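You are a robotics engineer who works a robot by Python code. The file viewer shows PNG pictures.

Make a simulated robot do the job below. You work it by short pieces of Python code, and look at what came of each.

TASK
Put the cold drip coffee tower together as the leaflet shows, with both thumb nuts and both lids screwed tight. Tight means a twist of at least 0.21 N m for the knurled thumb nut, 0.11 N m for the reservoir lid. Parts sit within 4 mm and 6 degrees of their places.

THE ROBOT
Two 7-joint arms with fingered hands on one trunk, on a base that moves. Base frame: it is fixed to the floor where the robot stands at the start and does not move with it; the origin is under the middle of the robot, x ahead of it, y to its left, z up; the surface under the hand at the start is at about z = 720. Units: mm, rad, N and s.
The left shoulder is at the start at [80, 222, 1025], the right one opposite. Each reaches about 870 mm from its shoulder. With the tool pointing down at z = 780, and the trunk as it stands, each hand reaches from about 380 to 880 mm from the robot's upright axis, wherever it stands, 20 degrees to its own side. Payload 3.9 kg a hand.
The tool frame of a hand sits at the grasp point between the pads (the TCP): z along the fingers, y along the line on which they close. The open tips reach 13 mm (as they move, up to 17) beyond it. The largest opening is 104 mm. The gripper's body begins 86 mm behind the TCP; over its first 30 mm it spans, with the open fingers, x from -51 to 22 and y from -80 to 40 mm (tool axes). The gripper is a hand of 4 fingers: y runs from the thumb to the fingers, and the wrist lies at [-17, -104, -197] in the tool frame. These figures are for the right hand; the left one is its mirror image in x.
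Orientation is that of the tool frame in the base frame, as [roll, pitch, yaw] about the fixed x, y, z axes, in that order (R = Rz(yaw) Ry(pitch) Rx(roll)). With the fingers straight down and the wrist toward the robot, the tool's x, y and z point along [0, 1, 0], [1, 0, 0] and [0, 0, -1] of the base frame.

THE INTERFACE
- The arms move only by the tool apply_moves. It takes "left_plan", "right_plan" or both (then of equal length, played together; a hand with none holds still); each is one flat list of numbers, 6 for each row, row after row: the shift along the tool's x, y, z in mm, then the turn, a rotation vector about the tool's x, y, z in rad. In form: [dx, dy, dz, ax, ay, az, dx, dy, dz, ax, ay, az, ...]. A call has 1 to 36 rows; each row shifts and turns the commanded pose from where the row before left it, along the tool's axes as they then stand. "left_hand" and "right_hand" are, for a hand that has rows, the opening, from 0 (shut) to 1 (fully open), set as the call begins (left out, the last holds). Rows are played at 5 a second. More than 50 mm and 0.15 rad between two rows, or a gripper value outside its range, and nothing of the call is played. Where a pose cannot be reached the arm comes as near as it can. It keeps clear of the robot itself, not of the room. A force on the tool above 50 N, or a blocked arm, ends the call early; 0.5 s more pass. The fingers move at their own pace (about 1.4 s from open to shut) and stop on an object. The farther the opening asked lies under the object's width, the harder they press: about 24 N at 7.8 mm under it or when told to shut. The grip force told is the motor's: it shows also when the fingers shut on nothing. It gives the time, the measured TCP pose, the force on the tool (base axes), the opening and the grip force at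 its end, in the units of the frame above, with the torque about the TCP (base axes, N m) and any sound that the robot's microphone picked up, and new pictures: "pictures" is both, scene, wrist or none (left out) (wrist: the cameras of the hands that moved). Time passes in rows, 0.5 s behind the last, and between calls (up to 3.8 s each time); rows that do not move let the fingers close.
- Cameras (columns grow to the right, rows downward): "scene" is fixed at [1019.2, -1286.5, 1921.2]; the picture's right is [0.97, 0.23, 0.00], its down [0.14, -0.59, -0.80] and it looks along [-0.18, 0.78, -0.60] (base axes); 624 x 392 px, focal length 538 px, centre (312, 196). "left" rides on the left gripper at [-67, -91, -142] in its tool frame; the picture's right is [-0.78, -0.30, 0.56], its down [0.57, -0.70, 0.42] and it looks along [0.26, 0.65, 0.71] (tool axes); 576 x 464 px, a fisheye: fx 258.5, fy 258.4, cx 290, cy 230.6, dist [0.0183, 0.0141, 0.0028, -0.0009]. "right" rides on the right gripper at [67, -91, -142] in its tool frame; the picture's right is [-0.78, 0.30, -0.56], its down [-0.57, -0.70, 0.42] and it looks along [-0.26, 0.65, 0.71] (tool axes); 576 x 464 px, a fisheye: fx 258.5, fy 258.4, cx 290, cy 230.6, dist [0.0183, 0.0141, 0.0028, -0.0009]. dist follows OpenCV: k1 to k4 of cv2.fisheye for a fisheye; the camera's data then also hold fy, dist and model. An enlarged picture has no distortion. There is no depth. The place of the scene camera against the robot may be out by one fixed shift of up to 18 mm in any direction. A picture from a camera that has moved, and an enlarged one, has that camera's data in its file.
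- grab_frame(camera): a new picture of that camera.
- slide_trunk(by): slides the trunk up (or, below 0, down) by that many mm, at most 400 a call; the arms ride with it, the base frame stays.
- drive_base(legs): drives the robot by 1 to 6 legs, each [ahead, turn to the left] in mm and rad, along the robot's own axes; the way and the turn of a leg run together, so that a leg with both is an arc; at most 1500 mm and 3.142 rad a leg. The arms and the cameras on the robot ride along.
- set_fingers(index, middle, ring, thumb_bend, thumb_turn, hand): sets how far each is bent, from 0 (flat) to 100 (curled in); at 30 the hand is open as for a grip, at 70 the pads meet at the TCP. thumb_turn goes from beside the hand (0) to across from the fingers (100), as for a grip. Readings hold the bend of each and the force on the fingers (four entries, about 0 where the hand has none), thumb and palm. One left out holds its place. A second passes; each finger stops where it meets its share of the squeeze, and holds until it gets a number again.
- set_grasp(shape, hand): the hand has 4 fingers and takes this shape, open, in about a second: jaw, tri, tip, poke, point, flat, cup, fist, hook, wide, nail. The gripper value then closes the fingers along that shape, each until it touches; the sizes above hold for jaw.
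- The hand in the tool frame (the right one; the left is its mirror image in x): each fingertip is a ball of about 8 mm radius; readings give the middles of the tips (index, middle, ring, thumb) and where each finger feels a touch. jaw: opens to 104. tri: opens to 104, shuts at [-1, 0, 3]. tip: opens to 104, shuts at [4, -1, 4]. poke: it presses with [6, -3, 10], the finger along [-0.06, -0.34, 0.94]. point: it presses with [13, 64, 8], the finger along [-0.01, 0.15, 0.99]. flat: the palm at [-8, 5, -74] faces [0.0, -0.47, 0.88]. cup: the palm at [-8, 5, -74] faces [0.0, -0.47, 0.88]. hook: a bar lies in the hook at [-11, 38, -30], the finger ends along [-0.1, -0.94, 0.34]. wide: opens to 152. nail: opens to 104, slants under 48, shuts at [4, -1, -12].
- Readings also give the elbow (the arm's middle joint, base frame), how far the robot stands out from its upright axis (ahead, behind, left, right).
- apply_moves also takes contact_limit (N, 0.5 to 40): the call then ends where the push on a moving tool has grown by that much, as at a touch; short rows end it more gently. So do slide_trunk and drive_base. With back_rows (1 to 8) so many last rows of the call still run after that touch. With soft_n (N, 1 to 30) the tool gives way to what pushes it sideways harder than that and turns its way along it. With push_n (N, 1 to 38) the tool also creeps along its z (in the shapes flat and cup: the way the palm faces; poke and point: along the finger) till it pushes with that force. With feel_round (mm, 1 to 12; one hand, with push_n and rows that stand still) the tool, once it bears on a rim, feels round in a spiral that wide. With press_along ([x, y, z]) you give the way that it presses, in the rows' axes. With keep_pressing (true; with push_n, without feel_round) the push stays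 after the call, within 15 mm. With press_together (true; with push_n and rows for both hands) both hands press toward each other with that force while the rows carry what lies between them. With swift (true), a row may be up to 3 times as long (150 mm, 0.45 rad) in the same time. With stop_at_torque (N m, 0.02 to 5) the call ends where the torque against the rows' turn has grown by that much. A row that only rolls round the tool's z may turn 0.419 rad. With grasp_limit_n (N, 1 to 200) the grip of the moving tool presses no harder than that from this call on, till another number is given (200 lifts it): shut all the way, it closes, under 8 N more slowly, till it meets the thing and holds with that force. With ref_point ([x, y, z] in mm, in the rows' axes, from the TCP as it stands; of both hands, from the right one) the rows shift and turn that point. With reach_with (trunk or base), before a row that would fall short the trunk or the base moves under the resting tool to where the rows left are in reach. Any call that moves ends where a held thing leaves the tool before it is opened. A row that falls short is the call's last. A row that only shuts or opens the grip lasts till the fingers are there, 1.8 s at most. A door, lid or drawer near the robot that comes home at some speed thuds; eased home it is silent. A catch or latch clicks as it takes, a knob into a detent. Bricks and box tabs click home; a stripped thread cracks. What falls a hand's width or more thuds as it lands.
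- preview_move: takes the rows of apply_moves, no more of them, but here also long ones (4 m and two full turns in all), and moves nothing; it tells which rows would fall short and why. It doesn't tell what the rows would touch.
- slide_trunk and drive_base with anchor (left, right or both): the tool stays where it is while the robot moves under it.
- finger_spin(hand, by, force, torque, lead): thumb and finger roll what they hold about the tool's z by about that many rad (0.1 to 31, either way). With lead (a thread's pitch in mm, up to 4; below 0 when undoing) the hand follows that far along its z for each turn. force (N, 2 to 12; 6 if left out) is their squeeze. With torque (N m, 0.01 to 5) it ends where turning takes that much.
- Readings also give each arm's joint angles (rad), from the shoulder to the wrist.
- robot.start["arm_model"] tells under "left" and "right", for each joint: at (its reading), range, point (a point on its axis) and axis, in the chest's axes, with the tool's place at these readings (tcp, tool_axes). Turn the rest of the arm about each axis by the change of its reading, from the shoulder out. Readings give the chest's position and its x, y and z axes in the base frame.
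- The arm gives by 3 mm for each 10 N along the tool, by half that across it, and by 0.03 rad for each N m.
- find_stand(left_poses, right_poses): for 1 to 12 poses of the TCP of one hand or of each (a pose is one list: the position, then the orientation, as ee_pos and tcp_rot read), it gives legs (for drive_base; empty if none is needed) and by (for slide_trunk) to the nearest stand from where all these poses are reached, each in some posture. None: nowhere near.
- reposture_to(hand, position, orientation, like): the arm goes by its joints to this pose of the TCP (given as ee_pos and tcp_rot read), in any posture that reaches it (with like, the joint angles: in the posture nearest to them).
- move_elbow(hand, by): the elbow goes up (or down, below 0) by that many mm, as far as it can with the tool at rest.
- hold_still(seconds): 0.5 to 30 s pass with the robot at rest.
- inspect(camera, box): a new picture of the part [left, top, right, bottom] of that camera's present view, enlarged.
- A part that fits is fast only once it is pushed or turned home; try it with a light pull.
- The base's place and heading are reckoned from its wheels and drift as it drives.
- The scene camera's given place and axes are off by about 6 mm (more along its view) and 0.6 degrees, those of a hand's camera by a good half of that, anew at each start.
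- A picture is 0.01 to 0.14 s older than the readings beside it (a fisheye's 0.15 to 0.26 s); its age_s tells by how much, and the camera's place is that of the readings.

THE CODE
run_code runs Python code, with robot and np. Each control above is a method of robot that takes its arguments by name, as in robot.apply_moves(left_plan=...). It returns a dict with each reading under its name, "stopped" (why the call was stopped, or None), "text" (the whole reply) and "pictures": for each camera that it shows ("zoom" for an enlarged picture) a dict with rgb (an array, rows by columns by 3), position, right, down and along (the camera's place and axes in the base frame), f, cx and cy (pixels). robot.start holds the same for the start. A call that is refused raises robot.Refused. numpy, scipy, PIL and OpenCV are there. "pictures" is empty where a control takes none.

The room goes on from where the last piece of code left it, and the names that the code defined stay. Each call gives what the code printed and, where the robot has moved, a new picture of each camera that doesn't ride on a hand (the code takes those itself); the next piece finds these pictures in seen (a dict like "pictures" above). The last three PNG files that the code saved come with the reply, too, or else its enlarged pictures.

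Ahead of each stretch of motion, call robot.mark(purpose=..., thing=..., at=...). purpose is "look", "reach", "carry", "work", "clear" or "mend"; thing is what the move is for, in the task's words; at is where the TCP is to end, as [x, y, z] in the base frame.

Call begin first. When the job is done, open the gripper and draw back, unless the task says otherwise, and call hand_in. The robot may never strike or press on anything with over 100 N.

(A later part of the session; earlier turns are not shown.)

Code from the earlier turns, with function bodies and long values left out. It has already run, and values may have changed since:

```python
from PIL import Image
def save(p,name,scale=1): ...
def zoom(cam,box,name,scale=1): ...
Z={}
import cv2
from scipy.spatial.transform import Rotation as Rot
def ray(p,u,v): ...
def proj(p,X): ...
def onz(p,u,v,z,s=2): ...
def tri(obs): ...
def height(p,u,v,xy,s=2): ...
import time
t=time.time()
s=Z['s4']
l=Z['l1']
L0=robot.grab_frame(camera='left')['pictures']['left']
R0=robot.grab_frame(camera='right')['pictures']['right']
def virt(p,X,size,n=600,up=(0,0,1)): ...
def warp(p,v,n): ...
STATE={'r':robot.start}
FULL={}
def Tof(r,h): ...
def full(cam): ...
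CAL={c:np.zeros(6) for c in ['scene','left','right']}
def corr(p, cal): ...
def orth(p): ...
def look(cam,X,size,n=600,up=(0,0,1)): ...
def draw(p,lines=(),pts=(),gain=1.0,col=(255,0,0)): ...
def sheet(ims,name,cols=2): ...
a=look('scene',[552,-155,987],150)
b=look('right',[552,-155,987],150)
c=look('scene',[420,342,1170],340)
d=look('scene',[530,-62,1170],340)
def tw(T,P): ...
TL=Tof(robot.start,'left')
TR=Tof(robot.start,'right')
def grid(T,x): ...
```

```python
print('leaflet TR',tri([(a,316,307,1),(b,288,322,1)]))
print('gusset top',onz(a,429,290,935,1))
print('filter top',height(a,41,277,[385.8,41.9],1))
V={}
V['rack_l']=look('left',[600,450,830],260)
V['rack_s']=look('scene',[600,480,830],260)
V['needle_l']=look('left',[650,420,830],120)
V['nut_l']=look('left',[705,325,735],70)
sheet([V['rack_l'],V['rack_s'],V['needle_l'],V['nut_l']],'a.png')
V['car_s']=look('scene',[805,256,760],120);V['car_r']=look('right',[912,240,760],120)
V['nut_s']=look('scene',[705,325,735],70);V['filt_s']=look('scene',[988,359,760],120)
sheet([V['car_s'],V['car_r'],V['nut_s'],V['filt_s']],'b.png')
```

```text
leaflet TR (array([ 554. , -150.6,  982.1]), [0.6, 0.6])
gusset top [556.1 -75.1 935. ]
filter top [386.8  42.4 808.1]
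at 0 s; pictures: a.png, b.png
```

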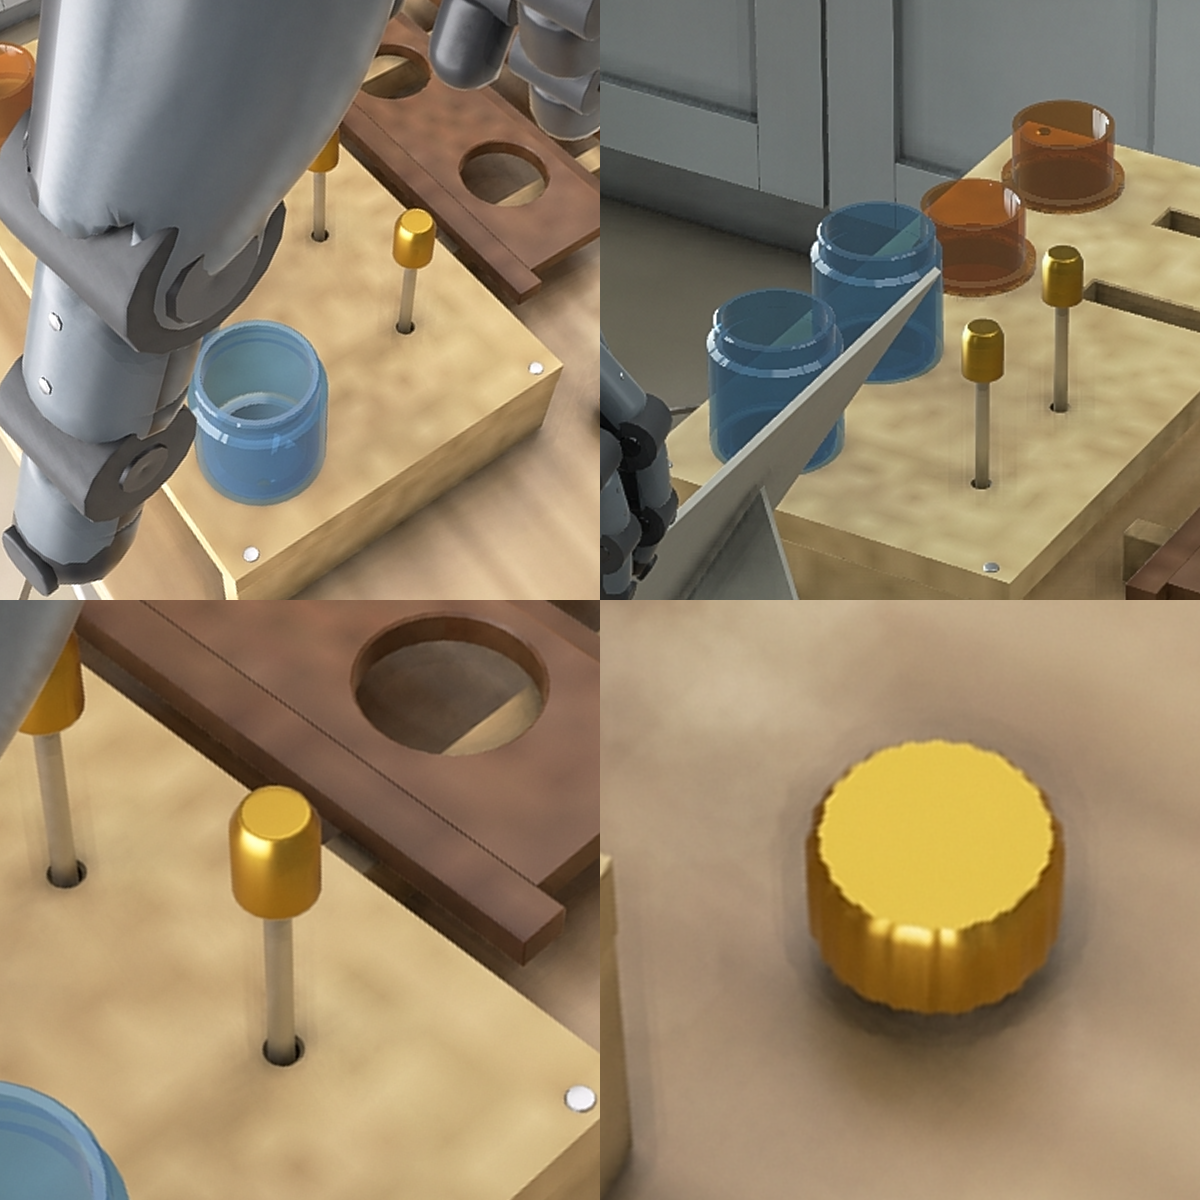

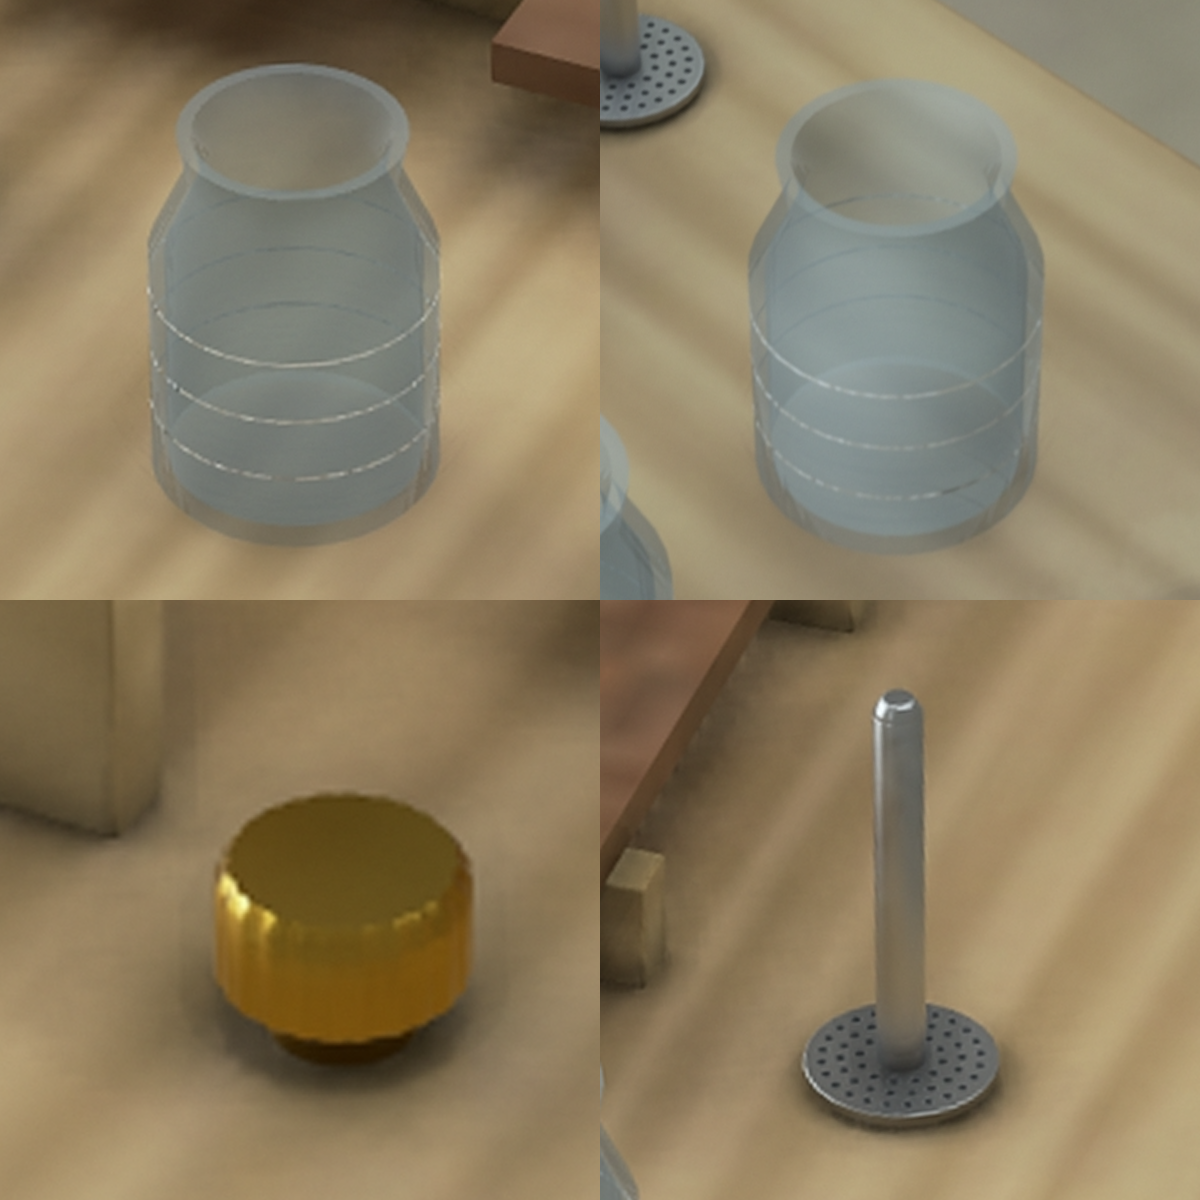

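```python
rl,rs=V['rack_l'],V['rack_s']
print('screw',tri([(rl,536,368,1),(rs,391,567,1)]), tri([(V['needle_l'],580,498,1),(rs,391,567,1)]))
print('needle hole1',tri([(rl,405,327,1),(rs,381,484,1)]),'hole2',tri([(rl,320,235,1),(rs,459,408,1)]))
print('needle top',tri([(rl,416,218,1),(rs,383,327,1)]))
print('res1 top',tri([(rl,257,370,1),(rs,174,321,1)]))
print('nut1 top',tri([(V['nut_l'],337,233,1),(V['nut_s'],343,260,1)]))
zr=787
print('res2 top',onz(rs,277,230,847,1),'cup1 top',onz(rs,373,205,822,1),'cup2 top',onz(rs,463,123,822,1),'cup2 flange',onz(rs,464,182,790,1))
print('shelf corner',tri([(V['needle_l'],524,344,1),(Z['s2'],730,640,2)]))
s=Z['s2']
for q in [(730,640),(764,650),(779,637),(944,690),(968,693),(1216,414),(1198,398),(1052,359),(1052,346),(1019,336),(937,583),(1059,452)]: print(q,onz(s,*q,752))
s=Z['s3']
for q in [(529,360),(693,402),(895,153),(743,111),(621,369),(808,144),(676,305),(761,201)]: print(q,onz(s,*q,752))
print('carB top',tri([(V['car_r'],296,158,1),(Z['s3'],672,447,2)]),'carA top',onz(V['car_s'],293,131,806,1))

AM=robot.start['arm_model']
def rodr(a,t):
    K=np.array([[0,-a[2],a[1]],[a[2],0,-a[0]],[-a[1],a[0],0]]);return np.eye(3)+np.sin(t)*K+(1-np.cos(t))*K@K
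def fk(h,q):
    m=AM[h];R=np.eye(3);p=np.zeros(3);P=[];A=[]
    for i in range(7):
        a=np.array(m['axis'][i]);a=a/np.linalg.norm(a);c=np.array(m['point'][i])
        P.append(R@c+p);A.append(R@a)
        Ri=rodr(a,q[i]-m['at'][i]);p=p+R@(c-Ri@c);R=R@Ri
    U,_,W=np.linalg.svd(np.array(m['tool_axes']).T)
    return R@np.array(m['tcp'])+p,R@(U@W),np.array(P),np.array(A)
def ik(h,pos,R,q0,it=60):
    q=np.array(q0,float);rg=np.array(AM[h]['range'])
    for _ in range(it):
        p,Rc,P,A=fk(h,q)
        e=np.r_[(pos-p)/300,Rot.from_matrix(R@Rc.T).as_rotvec()]
        if np.linalg.norm(e)<1e-3: break
        J=np.vstack([np.cross(A,p-P).T/300,A.T])
        dq=J.T@np.linalg.solve(J@J.T+1e-3*np.eye(6),e)
        m=np.abs(dq).max()
        if m>0.3:dq*=0.3/m
        q=np.clip(q+dq,rg[:,0]+.03,rg[:,1]-.03)
    return q,np.linalg.norm(e)
RD=np.array([[0,1,0],[1,0,0],[0,0,-1.]])
def ori(yaw,pitch=0,roll=0):
    # yaw: heading of tool y (deg); pitch>0: fingers lean ahead (wrist back); roll>0: fingers lean to the left
    return Rot.from_euler('z',yaw,degrees=True).as_matrix()@Rot.from_euler('y',-pitch,degrees=True).as_matrix()@Rot.from_euler('x',roll,degrees=True).as_matrix()@RD
for h in ['left','right']:
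    p,R,P,A=fk(h,robot.start[h+'_joint angles']);print(p,P)
```

```text
screw (array([666.9, 361.2, 778.6]), [0.5, 0.5]) (array([666.9, 361.5, 778.5]), [0.4, 0.4])
needle hole1 (array([649. , 423.4, 777.7]), [0.2, 0.2]) hole2 (array([669.4, 490.3, 778.3]), [0.1, 0.1])
needle top (array([649.3, 425.1, 855.8]), [0.4, 0.4])
res1 top (array([555.6, 437.4, 838.6]), [0.8, 0.8])
nut1 top (array([710.2, 321.7, 743.1]), [0.8, 0.8])
res2 top [583.4 507.6 847. ] cup1 top [610.1 581.1 822. ] cup2 top [634.1 665.3 822. ] cup2 flange [634.9 666.4 790. ]
shelf corner (array([717.6, 395.7, 754.2]), [0.6, 0.6])
(730, 640) [717.3 399.7 752. ]
(764, 650) [730.7 396.1 752. ]
(779, 637) [734.5 405.7 752. ]
(944, 690) [799.2 385.8 752. ]
(968, 693) [808.  385.8 752. ]
(1216, 414) [871.6 595.8 752. ]
(1198, 398) [863.3 605.9 752. ]
(1052, 359) [803.3 621.8 752. ]
(1052, 346) [801.8 631.5 752. ]
(1019, 336) [787.9 636.1 752. ]
(937, 583) [785.2 454.1 752. ]
(1059, 452) [816.1 554.6 752. ]
(529, 360) [831.  360.2 752. ]
(693, 402) [911.6 343.9 752. ]
(895, 153) [985.7 584.4 752. ]
(743, 111) [905.2 607.2 752. ]
(621, 369) [874.9 362.8 752. ]
(808, 144) [941.4 582.9 752. ]
(676, 305) [893.7 422.3 752. ]
(761, 201) [923.7 523.9 752. ]
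carB top (array([910.8, 240.4, 799.2]), [0.9, 0.9]) carA top [804.6 249.6 806. ]
[465.8 341.3  49.2] [[ 69.8 153.4   0.1]
 [ 80.2 222.1   2.8]
 [102.  305.1 -10.2]
 [172.9 496.8 -18.8]
 [235.2 452.3  64.3]
 [360.9 358.3 245.6]
 [394.1 358.2 201.8]]
[580.1 -60.6  47.8] [[  69.8 -153.6    0.1]
 [  90.3 -216.8   20.7]
 [ 160.3 -264.6   39.1]
 [ 335.6 -353.    96.7]
 [ 408.2 -290.   156.5]
 [ 476.   -77.6  244.5]
 [ 509.   -77.5  200.5]]
at 0 s; pictures: none, as the robot has not moved
```

```python
def chestT(x,y,th,h):
    T=np.eye(4);T[:3,:3]=Rot.from_euler('z',th,degrees=True).as_matrix();T[:3,3]=[x,y,1021.7+h];return T
SH={'left':np.array([80.,222,3]),'right':np.array([80.,-222,3])}
def wristd(h,T,pos,R):
    w=np.array(pos)+R@np.array([17 if h=='left' else -17,-104,-197.])
    wl=T[:3,:3].T@(w-T[:3,3]);return np.linalg.norm(wl-SH[h]),wl
tasks=[('carA','left',(805,252,780),-20),('carB','left',(911,240,780),-15),('putcarL','left',(719,-103,795),-45),('putcarR','left',(706,-207,795),-45),
('post1','right',(715,-375,965),81),('post2','right',(817,-247,965),-7),('slotL','right',(728,-42,975),83),('slotR','right',(698,-270,975),83),
('shelf','left',(790,508,750),-17),('shelfin','left',(713,-156,885),-7),('cup2','left',(634,665,800),10),('putcupR','left',(706,-207,905),-20),
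('filt1','left',(988,359,790),0),('filt2','right',(386,42,790),60),('disc1','right',(792,43,724),45),('disc2','right',(492,-280,724),0),
('top','left',(908,473,750),-17),('nut2','left',(435,155,735),-60),('lid1','left',(872,140,724),-30),('lid2','right',(423,-205,724),20),('nutR','right',(698,-270,1010),20),('needleR','left',(706,-207,1160),-35)]
stands=[(123,89,-17,150),(171,74,-17,150),(200,66,-17,200),(171,90,-25,200),(150,40,-5,200)]
for n,h,p,yaw in tasks:
    print(n.ljust(9),h[0],*[ '%4d %s'%(lambda d:(d[0],str(np.round(d[1]).astype(int)).ljust(17)))(wristd(h,chestT(*s),p,ori(yaw))) for s in stands])
rg=np.array(AM['left']['range']);best=0
for _ in range(3000):
    q=rg[:,0]+np.random.rand(7)*(rg[:,1]-rg[:,0]);q[3]=0.04+np.random.rand()*.5;P=fk('left',q)[2];best=max(best,np.linalg.norm(P[5]-SH['left']))
print(best)
```

```text
carA      l  490 [ 502  378 -195]   448 [ 451  378 -195]   449 [ 421  377 -245]   452 [ 401  423 -245]   528 [ 538  312 -245] 
carB      l  584 [ 605  388 -195]   540 [ 555  388 -195]   535 [ 525  388 -245]   538 [ 502  447 -245]   618 [ 641  300 -245] 
putcarL   l  524 [ 542   54 -180]   480 [ 492   55 -180]   477 [ 462   54 -230]   481 [ 486  108 -230]   542 [ 511  -13 -230] 
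putcarR   l  580 [ 560  -49 -180]   539 [ 510  -48 -180]   536 [ 480  -49 -230]   540 [ 518    8 -230]   592 [ 507 -118 -230] 
post1     r  670 [ 733 -371  -10]   621 [ 683 -371  -10]   595 [ 653 -372  -60]   660 [ 735 -287  -60]   586 [ 609 -469  -60] 
post2     r  586 [ 662 -153  -10]   536 [ 612 -153  -10]   510 [ 582 -154  -60]   575 [634 -81 -60]      509 [ 585 -241  -60] 
slotL     r  597 [652 -48   0]      549 [601 -48   0]      523 [571 -48 -50]      584 [609  22 -50]      526 [ 596 -136  -50] 
slotR     r  611 [ 690 -275    0]   561 [ 639 -274    0]   534 [ 609 -275  -50]   600 [ 678 -197  -50]   528 [ 586 -366  -50] 
shelf     l  560 [ 411  613 -225]   532 [ 361  613 -225]   540 [ 331  612 -275]   542 [ 279  643 -275]   605 [ 499  560 -275] 
shelfin   l  541 [530 -63 -90]      499 [480 -63 -90]      488 [ 450  -64 -140]   493 [ 491  -10 -140]   544 [ 475 -126 -140] 
cup2      l  500 [ 220  668 -175]   488 [ 170  668 -175]   503 [ 140  668 -225]   503 [  82  671 -225]   545 [ 323  654 -225] 
putcupR   l  561 [541 -90 -70]      520 [491 -90 -70]      507 [ 461  -91 -120]   511 [ 505  -35 -120]   562 [ 479 -154 -120] 
filt1     l  654 [ 644  497 -185]   612 [ 594  497 -185]   604 [ 563  496 -235]   607 [ 525  561 -235]   688 [ 702  399 -235] 
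filt2     r  298 [ 258  -73 -185]   271 [ 208  -73 -185]   296 [ 178  -74 -235]   322 [ 223  -58 -235]   304 [ 206  -79 -235] 
disc1     r  655 [ 619   52 -251]   615 [ 569   52 -251]   614 [ 539   51 -301]   663 [ 563  116 -301]   619 [ 585  -32 -301] 
disc2     r  388 [ 366 -292 -251]   353 [ 316 -291 -251]   373 [ 286 -292 -301]   414 [ 360 -259 -301]   368 [ 266 -315 -301] 
top       l  641 [ 534  614 -225]   607 [ 484  614 -225]   608 [ 454  613 -275]   610 [ 401  661 -275]   682 [ 619  536 -275] 
nut2      l  277 [ 215  238 -240]   257 [ 164  238 -240]   298 [ 134  237 -290]   298 [ 136  244 -290]   328 [ 228  234 -290] 
lid1      l  588 [ 604  308 -251]   544 [ 554  308 -251]   544 [ 523  307 -301]   547 [ 512  368 -301]   622 [ 623  222 -301] 
lid2      r  339 [ 300 -270 -251]   308 [ 250 -269 -251]   337 [ 220 -270 -301]   370 [ 292 -246 -301]   333 [ 206 -280 -301] 
nutR      r  503 [ 582 -251   35]   453 [ 532 -251   35]   423 [ 502 -252  -15]   489 [ 568 -189  -15]   417 [ 486 -320  -15] 
needleR   l  580 [550 -64 185]      539 [500 -64 185]      501 [470 -65 135]      506 [511  -8 135]      559 [ 494 -131  135] 
676.570546193854
at 0 s; pictures: none, as the robot has not moved
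```

```python
def pose6(p,R): return [float(x) for x in p]+[float(x) for x in Rot.from_matrix(R).as_euler('xyz')]
Tn=chestT(0.3,-2.8,0,0)
for st in [(190,85,-17,200)]:
  M=Tn@np.linalg.inv(chestT(*st))
  for n,h,p,yaw in tasks+[('filt2b','right',(386,42,790),83),('filt2L','left',(386,42,790),-100),('nut2b','left',(435,155,735),-100),('nut2c','left',(435,155,735),-17),('nut2R','right',(435,155,735),73)]:
    P=pose6(tw(M,p)[0],M[:3,:3]@ori(yaw))
    r=robot.find_stand(**{h+'_poses':[P]})
    print(n,{k:v for k,v in r.items() if k not in('text','pictures','stopped')})
print(r['text'])
```

```text
carA {'legs': [], 'by': 0.0}
carB {'legs': [], 'by': -100.0}
putcarL {'legs': [], 'by': 0.0}
putcarR {'legs': [], 'by': -200.0}
post1 {'legs': [[0.0, 0.464], [167.7, 0.0], [0.0, -0.464]], 'by': 0.0}
post2 {'legs': [], 'by': 0.0}
slotL {'legs': [[0.0, -1.571], [-75.0, 0.0], [0.0, 1.571]], 'by': 0.0}
slotR {'legs': [[0.0, 0.262]], 'by': 0.0}
shelf {'legs': [], 'by': -100.0}
shelfin {'legs': [], 'by': 0.0}
cup2 {'legs': [], 'by': 0.0}
putcupR {'legs': [], 'by': -100.0}
filt1 {'legs': [[0.0, 0.785], [106.1, 0.0], [0.0, -0.785]], 'by': 0.0}
filt2 {'legs': [], 'by': 0.0}
disc1 {'legs': [[0.0, 0.785], [106.1, 0.0], [0.0, -0.785]], 'by': -100.0}
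disc2 {'legs': [], 'by': 0.0}
top {'legs': [[0.0, 0.785], [106.1, 0.0], [0.0, -0.785]], 'by': 0.0}
nut2 {'legs': [], 'by': 0.0}
lid1 {'legs': [], 'by': -100.0}
lid2 {'legs': [], 'by': 0.0}
nutR {'legs': [], 'by': 0.0}
needleR {'legs': [[0.0, -1.571], [75.0, 0.0], [0.0, 1.571]], 'by': 0.0}
filt2b {'legs': [], 'by': 0.0}
filt2L {'legs': [], 'by': 0.0}
nut2b {'legs': [], 'by': 0.0}
nut2c {'legs': [], 'by': 0.0}
nut2R {'legs': [], 'by': 0.0}
legs: []
by: 0.0
at 0 s; pictures: scene
```

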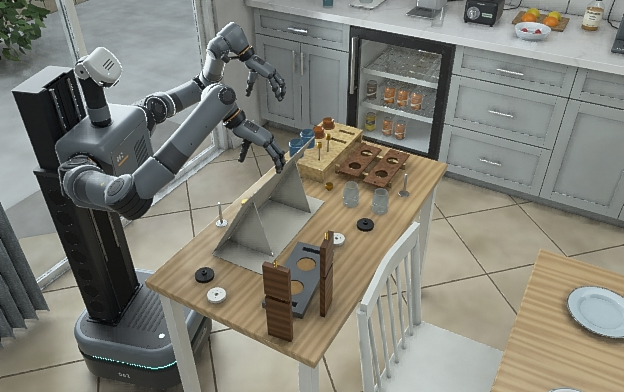

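```python
def family(h,T,pos,R,n=24,seed=0):
    rs=np.random.RandomState(seed);rg=np.array(AM[h]['range']);Ti=np.linalg.inv(T)
    pl=tw(Ti,pos)[0];Rl=Ti[:3,:3]@R;out=[]
    for i in range(n):
        q0=rg[:,0]+rs.rand(7)*(rg[:,1]-rg[:,0])
        q,e=ik(h,pl,Rl,q0,40)
        if e<2e-3: out.append((q,tw(T,fk(h,q)[2][3])[0],np.min(np.minimum(q-rg[:,0],rg[:,1]-q))))
    return out
np.set_printoptions(precision=2)
st=(190,85,-17,200);T=chestT(*st);M=Tn@np.linalg.inv(T)
def relrow(T0,p,R): return list(T0[:3,:3].T@(np.array(p)-T0[:3,3]))+list(Rot.from_matrix(T0[:3,:3].T@R).as_rotvec())
for n,h,p,yaw in tasks:
    if n not in('carB','putcarR','post1','slotL','slotR','filt1','disc1','top','needleR','putcupR'): continue
    f=family(h,T,p,ori(yaw),30);f.sort(key=lambda x:-x[2])
    r=robot.preview_move(**{h+'_plan':[float(x) for x in relrow(Tof(robot.start,h),tw(M,p)[0],M[:3,:3]@ori(yaw))]})
    print(n,len(f),f[0] if f else None);print('   ',r['text'][:400].replace('\n',' | '))
```

```text
carB 15 (array([ 0.68,  1.1 , -1.2 ,  1.43,  0.67, -0.55,  0.99]), array([ 542.49,  448.16, 1124.94]), np.float64(1.0794227341432763))
    every row is in reach | left fingertips at the last pose, as now bent (base frame): [[703.0, 346.0, 578.0], [703.0, 369.0, 577.0], [702.0, 393.0, 581.0], [583.0, 354.0, 580.0]]
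putcarR 16 (array([ 1.48,  0.25, -1.84,  1.06, -2.02,  0.56, -2.1 ]), array([ 603.49,  152.73, 1193.82]), np.float64(0.6490117353060212))
    every row is in reach | left fingertips at the last pose, as now bent (base frame): [[624.0, -170.0, 592.0], [636.0, -150.0, 591.0], [647.0, -129.0, 595.0], [525.0, -103.0, 594.0]]
post1 11 (array([ 1.34,  0.96, -1.73,  0.69, -0.5 ,  1.44,  1.2 ]), array([ 391.68, -378.32, 1224.27]), np.float64(0.5708551089434633))
    right hand would fall short: row 1 (row 1: joint 7 at its end (1 is at the shoulder); short by 260.0 mm and 1.152 rad; another posture of the arm reaches the last pose; with reach_with the robot looks for a place from which the rows are in reach) | right fingertips at the last pose, as now bent (base frame): [[617.0, -231.0, 762.0], [639.0, -227.0, 761.0], [663.0, -225.0, 765.0], [645.0, -348.0, 764
slotL 9 (array([ 1.42,  0.73, -1.52,  1.25, -0.86,  0.99,  1.92]), array([ 443.36, -325.94, 1226.48]), np.float64(1.0198046568351757))
    right hand would fall short: row 1 (row 1: joint 7 at its end (1 is at the shoulder); short by 171.0 mm and 0.96 rad; another posture of the arm reaches the last pose; with reach_with the robot looks for a place from which the rows are in reach) | right fingertips at the last pose, as now bent (base frame): [[530.0, 90.0, 773.0], [552.0, 95.0, 772.0], [576.0, 98.0, 776.0], [562.0, -25.0, 775.0]]
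slotR 10 (array([ 1.42,  1.09, -1.73,  1.18, -0.57,  1.19,  1.42]), array([ 368.39, -394.42, 1256.89]), np.float64(0.8188879168403427))
    right hand would fall short: row 1 (row 1: joint 7 at its end (1 is at the shoulder); short by 209.0 mm and 1.117 rad; another posture of the arm reaches the last pose; with reach_with the robot looks for a place from which the rows are in reach) | right fingertips at the last pose, as now bent (base frame): [[568.0, -137.0, 772.0], [590.0, -132.0, 771.0], [614.0, -129.0, 775.0], [600.0, -252.0, 774
putcupR 17 (array([ 1.6 ,  0.35, -1.81,  1.58,  0.87, -1.08,  1.83]), array([ 613.62,  168.21, 1239.2 ]), np.float64(0.7548206658992666))
    every row is in reach | left fingertips at the last pose, as now bent (base frame): [[636.0, -147.0, 702.0], [638.0, -124.0, 701.0], [640.0, -100.0, 705.0], [518.0, -129.0, 704.0]]
filt1 17 (array([ 0.81,  1.03, -1.24,  1.  ,  1.02, -0.5 ,  0.79]), array([ 565.3 ,  421.07, 1130.7 ]), np.float64(0.9685189317091574))
    every row is in reach | left fingertips at the last pose, as now bent (base frame): [[742.0, 498.0, 588.0], [736.0, 520.0, 587.0], [729.0, 543.0, 591.0], [625.0, 475.0, 590.0]]
disc1 12 (array([ 1.35,  0.09, -2.04,  0.95,  1.69, -0.19,  0.12]), array([ 485.63, -170.01, 1140.95]), np.float64(0.4901944395958469))
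    right hand would fall short: row 1 (row 1: joint 7 at its end (1 is at the shoulder); short by 118.0 mm and 0.209 rad; another posture of the arm reaches the last pose; with reach_with the robot looks for a place from which the rows are in reach) | right fingertips at the last pose, as now bent (base frame): [[605.0, 192.0, 522.0], [626.0, 182.0, 521.0], [647.0, 170.0, 525.0], [560.0, 81.0, 524.0]]
top 19 (array([ 0.3 ,  0.72,  0.09,  0.98,  0.95, -0.86, -0.47]), array([ 484.18,  423.18, 1026.96]), np.float64(0.9420523790752633))
    every row is in reach | left fingertips at the last pose, as now bent (base frame): [[631.0, 566.0, 548.0], [632.0, 589.0, 547.0], [632.0, 613.0, 551.0], [512.0, 578.0, 550.0]]
needleR 14 (array([ 1.97,  0.6 , -1.52,  1.31, -1.58,  1.12, -2.25]), array([ 593.7 ,  206.62, 1374.05]), np.float64(0.7471467772444873))
    left hand would fall short: row 1 (row 1: the arm would meet the other arm; short by 144.0 mm and 0.105 rad; the last pose is in reach with the trunk moved by 150.0 mm; with reach_with the robot looks for a place from which the rows are in reach) | left fingertips at the last pose, as now bent (base frame): [[630.0, -162.0, 957.0], [639.0, -140.0, 956.0], [646.0, -117.0, 960.0], [521.0, -113.0, 959.
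at 0 s; pictures: scene
```

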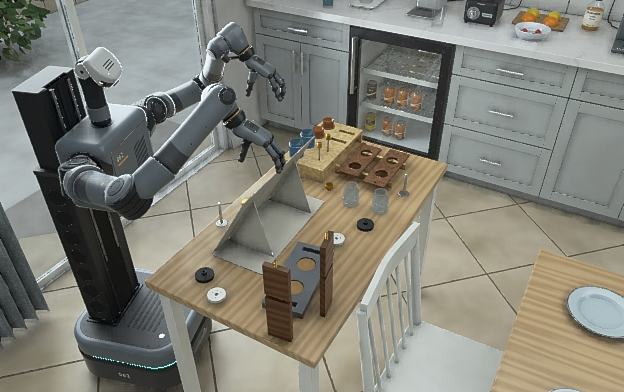

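```python
def seg(a,b,r0,r1,n):
    return [list(np.array(a)+(np.array(b)-np.array(a))*t)+[r0+(r1-r0)*t] for t in np.linspace(0,1,n)]
def handsph(h,w=104):
    S=seg((-17,-104,-197),(-17,-75,-158),50,38,3)+seg((-17,-62,-137),(-17,-60,-135),32,32,1)
    for x in (-32,-12,6): S+=seg((x*.6-6,-45,-112),(x,22,-76),19,14,5)
    g=w/2+8
    for x in (-35,-11,11): S+=seg((x,26,-70),(x,g*.5+28,-32),11,10,4)+seg((x,g*.5+28,-32),(x,g,3),10,8.5,4)
    S+=seg((3,-32,-90),(2,-g*.6-14,-42),16,12,4)+seg((2,-g*.6-14,-42),(0,-g,1),12,9,4)
    S+=[[70,-100,-152,22]]+seg((60,-95,-150),(5,-70,-138),8,8,3)
    S=np.array(S,float)
    if h=='left': S[:,0]*=-1
    return S
def armsph(h,T,q):
    P=tw(T,fk(h,q)[2])
    return np.array(seg(P[1],P[3],58,58,6)+seg(P[3],P[5],52,44,10))
def sdbox(X,c,R,hs):
    d=np.abs((X-np.array(c))@R)-np.array(hs);return np.linalg.norm(np.maximum(d,0),axis=1)+np.minimum(d.max(1),0)
def Rz(d): return Rot.from_euler('z',d,degrees=True).as_matrix()
OB={}
def leaflet(TLc,TRc,zt):
    e=np.array(TLc)-np.array(TRc);W=np.linalg.norm(e);e/=W;n=np.array([e[1],-e[0],0]);mid=(np.array(TLc)+TRc)/2
    sl=n*152+np.array([0,0,mid[2]-zt]);Ls=np.linalg.norm(sl);sl/=Ls
    OB['sheet']=(mid-sl*Ls/2,np.c_[sl,e,np.cross(sl,e)],(Ls/2,W/2,3))
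    for i,s in enumerate((-1,1)):
        for j,(d,zh) in enumerate([(-10,215),(10,130),(25,55)]):
            OB['gus%d%d'%(i,j)]=(mid+e*s*(W/2-73)+n*(d-20)+np.array([0,0,zt+zh/2-mid[2]]),np.c_[n,e,[0,0,1]],(20,2,zh/2))
leaflet((666,252,984),(554,-150.6,984),717)
OB['rack']=((615,555,748),Rz(-17),(78,185,31))
OB['post1']=((715,-375,860),Rz(-9),(35,8,145));OB['post2']=((817,-247,860),Rz(-7),(8,35,145))
def clear(S,skip=()):
    best=(1e9,None,None)
    for k,(c,R,hs) in OB.items():
        if k in skip: continue
        d=sdbox(S[:,:3],c,R,hs)-S[:,3];i=d.argmin()
        if d[i]<best[0]: best=(round(float(d[i])),k,int(i))
    return best
def handclear(h,p,R,w=80,skip=()):
    S=handsph(h,w).copy();S[:,:3]=S[:,:3]@R.T+np.array(p);return clear(S,skip)
for hh in (150,200,260):
  T=chestT(190,85,-17,hh)
  for n,p,yaws in [('carA',(805,252,765),(-45,-70)),('carB',(911,240,765),(-20,-45)),('putL',(719,-103,780),(-45,-70)),('putR',(706,-207,780),(-45,-70))]:
    for yaw in yaws:
        f=family('left',T,p,ori(yaw),24);f=[x for x in f if x[0][5]<0];f.sort(key=lambda x:x[1][2])
        print(hh,n,yaw,handclear('left',p,ori(yaw)),[(int(x[1][2]),clear(armsph('left',T,x[0]))[0]) for x in f])
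```

```text
150 carA -45 (26, 'sheet', 51) [(892, 14), (893, 21), (893, 7), (899, 33), (907, -12), (928, -25), (1007, 67), (1109, 71), (1175, 71)]
150 carA -70 (69, 'sheet', 51) [(906, 22), (908, 32), (909, 2), (911, -1), (919, 54), (1036, -32), (1060, 99), (1178, 103)]
150 carB -20 (107, 'sheet', 0) [(920, -19), (920, -18), (921, -31), (921, -33), (928, -41), (968, -49), (981, -50), (1018, -38), (1102, 69)]
150 carB -45 (117, 'sheet', 51) [(938, -2), (939, 4), (939, 7), (939, 8), (944, -24), (962, -38), (1005, 75), (1040, -20), (1145, 102)]
150 putL -45 (12, 'sheet', 0) [(900, -41), (903, -44), (913, -47), (914, -47), (914, -47), (914, -47), (920, -44), (946, -48)]
150 putL -70 (28, 'sheet', 51) [(909, -44), (918, -48), (918, -48), (922, -50), (922, -50), (922, -50), (926, -43), (936, -45), (984, -50), (1215, 36)]
150 putR -45 (27, 'sheet', 0) [(936, -42), (936, -42), (936, -42), (936, -42), (936, -42), (939, -42), (944, -40), (981, -49)]
150 putR -70 (41, 'sheet', 51) [(940, -49), (944, -45), (945, -38), (945, -38), (945, -38), (945, -38), (961, -41), (977, -44), (1243, 43)]
200 carA -45 (26, 'sheet', 51) [(940, 14), (944, 3), (948, 37), (953, 43), (963, -14), (986, -24), (1026, 64), (1055, -36), (1150, 70), (1194, 70)]
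200 carA -70 (69, 'sheet', 51) [(955, 30), (955, 19), (961, 4), (963, 0), (983, 69), (1065, -22), (1104, 98), (1255, 96)]
200 carB -20 (107, 'sheet', 0) [(968, -16), (968, -17), (969, -21), (971, -26), (982, -41), (1008, -37), (1051, -22), (1051, -22), (1126, 67)]
200 carB -45 (117, 'sheet', 51) [(989, 2), (989, -2), (990, 17), (991, 19), (998, -23), (1021, -35), (1036, 65), (1072, -2), (1176, 101), (1223, 99)]
200 putL -45 (12, 'sheet', 0) [(952, -43), (956, -46), (956, -46), (957, -45), (960, -45), (962, -44), (962, -44), (992, -39)]
200 putL -70 (28, 'sheet', 51) [(957, -45), (959, -46), (961, -44), (966, -42), (968, -41), (970, -43), (970, -41), (1029, -33), (1216, 36)]
200 putR -45 (27, 'sheet', 0) [(979, -42), (985, -36), (985, -36), (985, -36), (985, -36), (993, -48), (1004, -42)]
200 putR -70 (41, 'sheet', 51) [(988, -36), (988, -40), (993, -40), (994, -40), (994, -41), (994, -41), (1005, -42), (1011, -37), (1246, 44)]
260 carA -45 (26, 'sheet', 51) [(1001, 17), (1009, 3), (1020, 47), (1023, 49), (1029, -10), (1051, -18), (1059, 60), (1093, -21), (1194, 69), (1203, 69), (1266, 66)]
260 carA -70 (69, 'sheet', 51) [(1016, 33), (1019, 19), (1025, 9), (1030, 4), (1067, 80), (1103, -3), (1160, 96), (1258, 95)]
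260 carB -20 (107, 'sheet', 0) [(1033, -6), (1033, -19), (1036, -25), (1036, -26), (1052, -28), (1062, -22), (1094, -3), (1127, 16), (1155, 64), (1247, 75)]
260 carB -45 (117, 'sheet', 51) [(1060, 6), (1060, 6), (1060, 28), (1064, 34), (1072, -2), (1084, 57), (1091, 5), (1118, 20), (1216, 91)]
260 putL -45 (12, 'sheet', 0) [(1008, -43), (1010, -42), (1017, -39), (1022, -38), (1022, -38), (1022, -38), (1022, -38), (1047, -32)]
260 putL -70 (28, 'sheet', 51) [(1015, -39), (1015, -39), (1017, -36), (1020, -41), (1025, -33), (1031, -32), (1031, -32), (1085, -10), (1214, 34)]
260 putR -45 (27, 'sheet', 0) [(1048, -30), (1048, -30), (1048, -31), (1049, -31), (1055, -29), (1238, 21)]
260 putR -70 (41, 'sheet', 51) [(1053, -22), (1055, -23), (1055, -21), (1058, -23), (1061, -23), (1075, -12)]
at 0 s; pictures: none, as the robot has not moved
```

```python
LOG=[]
def rep(r,hands=('left','right')):
    STATE['r']=r;LOG.append({k:v for k,v in r.items() if k not in('pictures',)})
    print('t',r['t'],'stopped',r['stopped'])
    for h in hands:
        R=Tof(r,h)[:3,:3];e=Rot.from_matrix(R@RD.T).as_euler('xyz',degrees=True)
        print(' ',h,r[h+'_ee_pos'],'yaw/pitch/roll %.1f %.1f %.1f'%(e[2],-e[1],e[0]),'F',r[h+'_contact_force'],'M',r[h+'_ft_torque'],'w',r[h+'_grip_width'],'gf',r[h+'_gripper_force'],'\n    q',r[h+'_joint angles'],'elbow',r[h+'_elbow'])
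    return r
robot.mark(purpose='reach',thing='carafe',at=[735,275,1070])
r=rep(robot.drive_base(legs=[[0,0.43],[209,0],[0,-0.727]]))
print(r['text'])
```

```text
t 5.0 stopped None
  left [729.9, 280.7, 1071.2] yaw/pitch/roll -16.7 -0.0 -0.1 F [0.3, 0.2, -0.4] M [0.02, 0.0, -0.02] w 104.0 gf 0.1 
    q [0.531, 1.356, 0.316, 2.192, 1.445, -1.871, 0.693] elbow [491.3, 511.6, 1003.5]
  right [724.2, -136.8, 1070.6] yaw/pitch/roll -16.7 -0.1 0.0 F [-0.7, -0.1, 0.0] M [0.03, -0.02, 0.04] w 103.7 gf 0.1 
    q [1.623, 0.93, -0.833, 1.506, -1.902, 1.698, -2.3] elbow [404.6, -347.9, 1121.6]
t: 5.0
left_ee_pos: [729.9, 280.7, 1071.2]
left_tcp_rot: [-3.141, 0.001, 1.279]
left_contact_force: [0.3, 0.2, -0.4]
left_ft_torque: [0.02, 0.0, -0.02]
left_grip_width: 104.0
left_gripper_force: 0.1
left_shape: jaw
left_bend: [30.0, 30.0, 30.0, 30.0, 98.0]
left_finger forces: [0.0, 0.1, 0.1, 0.0, 0.0, 0.0]
left_fingertips: [[-11.3, 58.8, 2.6], [10.8, 59.6, 4.3], [35.7, 59.9, -0.6], [-0.6, -60.2, 1.1]]
left_joint angles: [0.531, 1.356, 0.316, 2.192, 1.445, -1.871, 0.693]
left_elbow: [491.3, 511.6, 1003.5]
right_ee_pos: [724.2, -136.8, 1070.6]
right_tcp_rot: [-3.14, 0.0, 1.279]
right_contact_force: [-0.7, -0.1, 0.0]
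right_ft_torque: [0.03, -0.02, 0.04]
right_grip_width: 103.7
right_gripper_force: 0.1
right_shape: jaw
right_bend: [30.0, 30.0, 30.0, 30.0, 98.0]
right_finger forces: [0.1, 0.0, 0.1, 0.1, 0.0, 0.0]
right_fingertips: [[12.0, 58.9, 2.9], [-11.3, 59.3, 3.6], [-35.8, 60.1, 0.0], [-0.2, -59.7, 0.8]]
right_joint angles: [1.623, 0.93, -0.833, 1.506, -1.902, 1.698, -2.3]
right_elbow: [404.6, -347.9, 1121.6]
trunk travel left (down, up): [-475.0, 465.0]
robot x, y, heading: [184.1, 86.0, -0.289]
stands out: [658.0, 235.0, 574.0, 430.0]
chest position: [185.3, 87.6, 1022.1]
chest axes: [[0.9577, -0.2877, -0.0001], [0.2877, 0.9577, -0.0005], [0.0002, 0.0004, 1.0]]
at 5 s; pictures: scene
```

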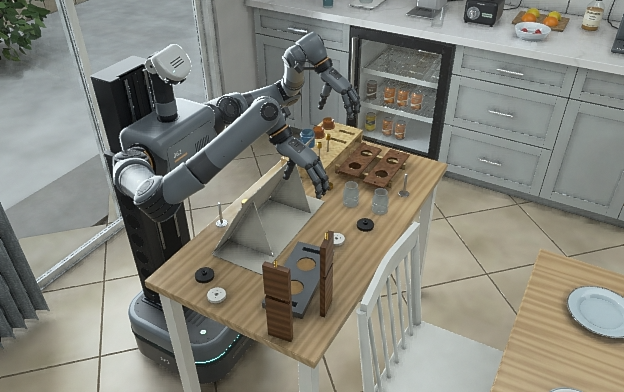

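```python
save(full('left'),'a.png',2);save(full('right'),'b.png',2)
```

```text
at 5 s; pictures: a.png, b.png
```

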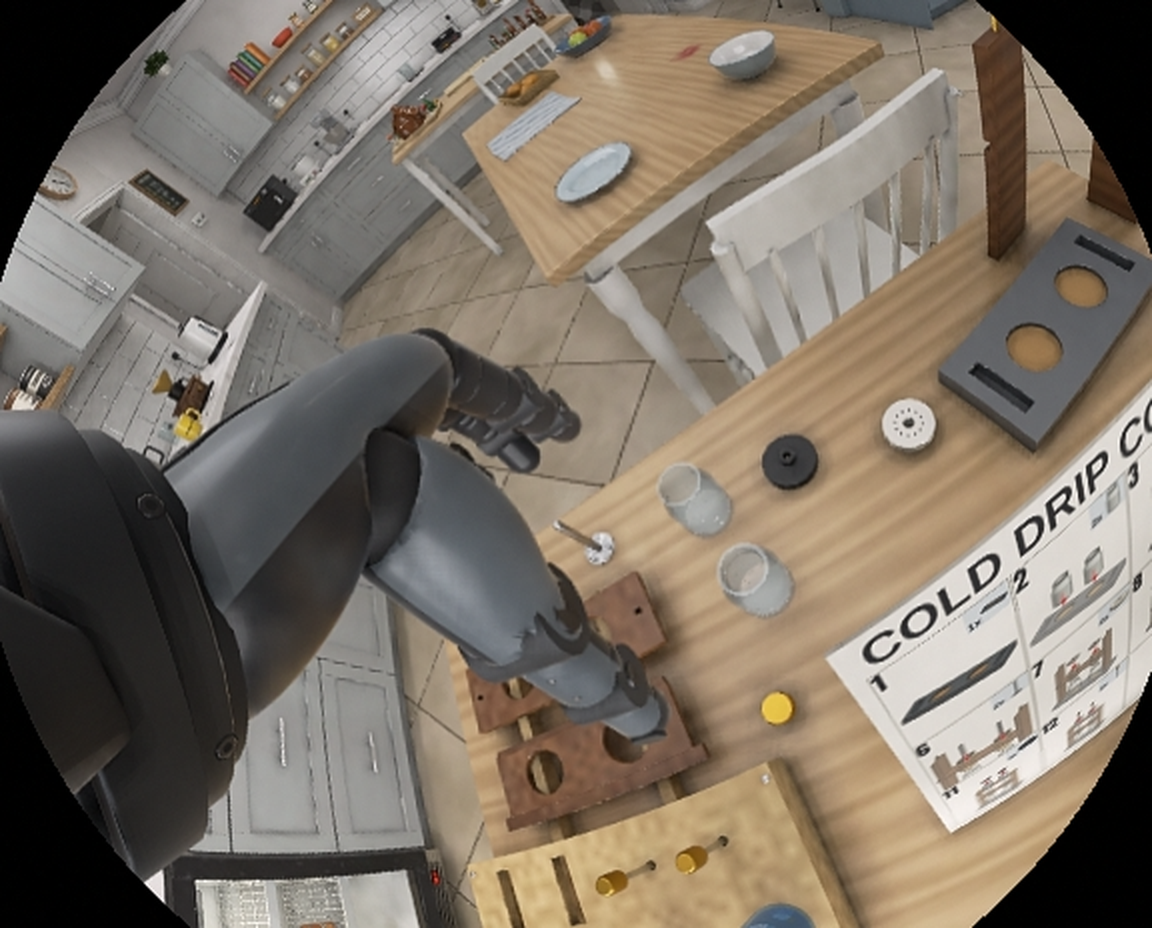

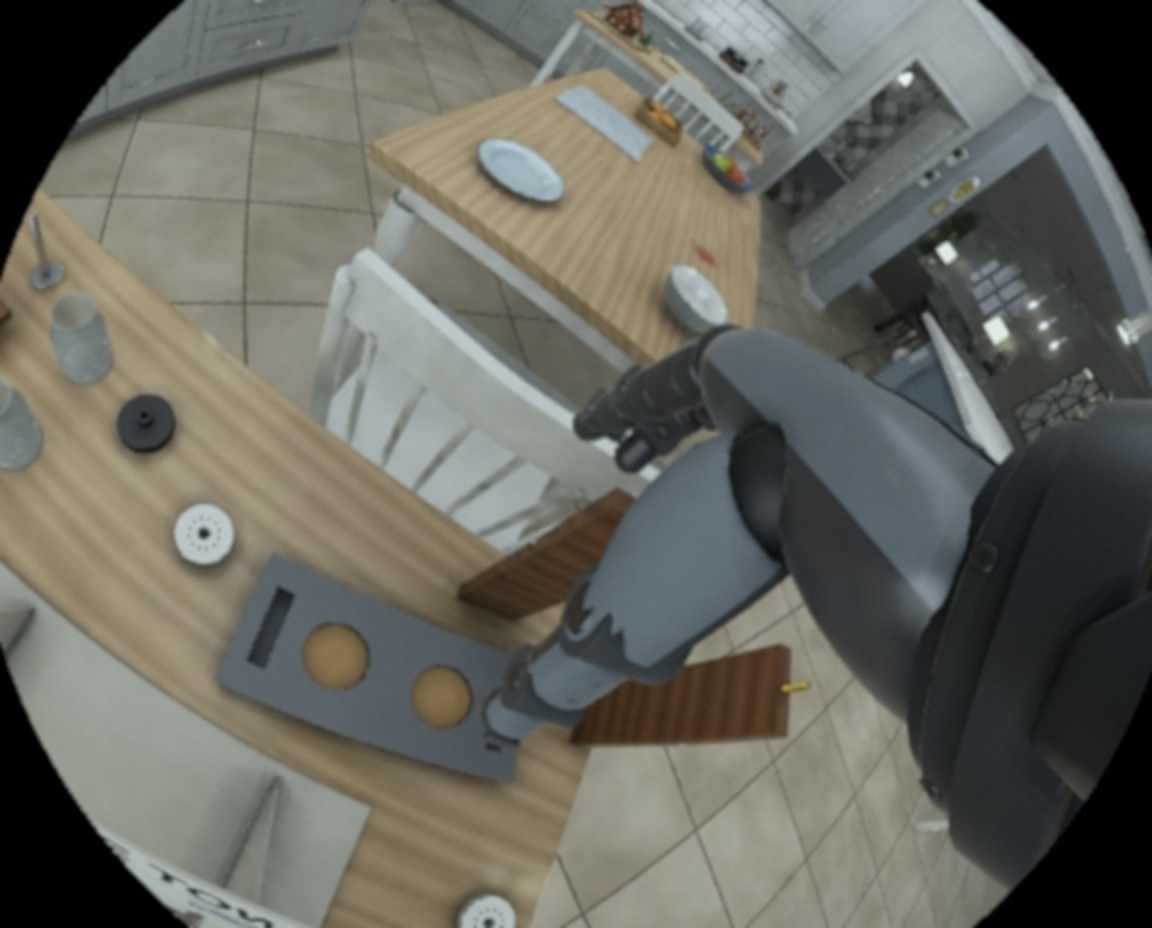

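```python
from scipy.ndimage import gaussian_filter1d, map_coordinates
from scipy.optimize import least_squares
PICS={}
def shot(name,cam,X,size,n=600):
    p=look(cam,X,size,n);PICS.setdefault(name,[]).append(p);return p
ims=[]
for cam in ['left','right','scene']:
    ims.append(shot('base',cam,[722,-85,738],190));ims.append(shot('base',cam,[704,-228,738],190))
    ims.append(shot('disc1',cam,[792,43,728],80))
sheet([cv2.resize(i['rgb'],(400,400),interpolation=cv2.INTER_AREA) for i in ims],'a.png',3)
ims=[]
for cam in ['left','right','scene']:
    ims.append(shot('lid1',cam,[872,140,728],90));ims.append(shot('filt1',cam,[988,359,755],130));ims.append(shot('carB',cam,[911,240,760],130))
sheet([cv2.resize(i['rgb'],(400,400),interpolation=cv2.INTER_AREA) for i in ims],'b.png',3)
```

```text
at 5 s; pictures: a.png, b.png
```

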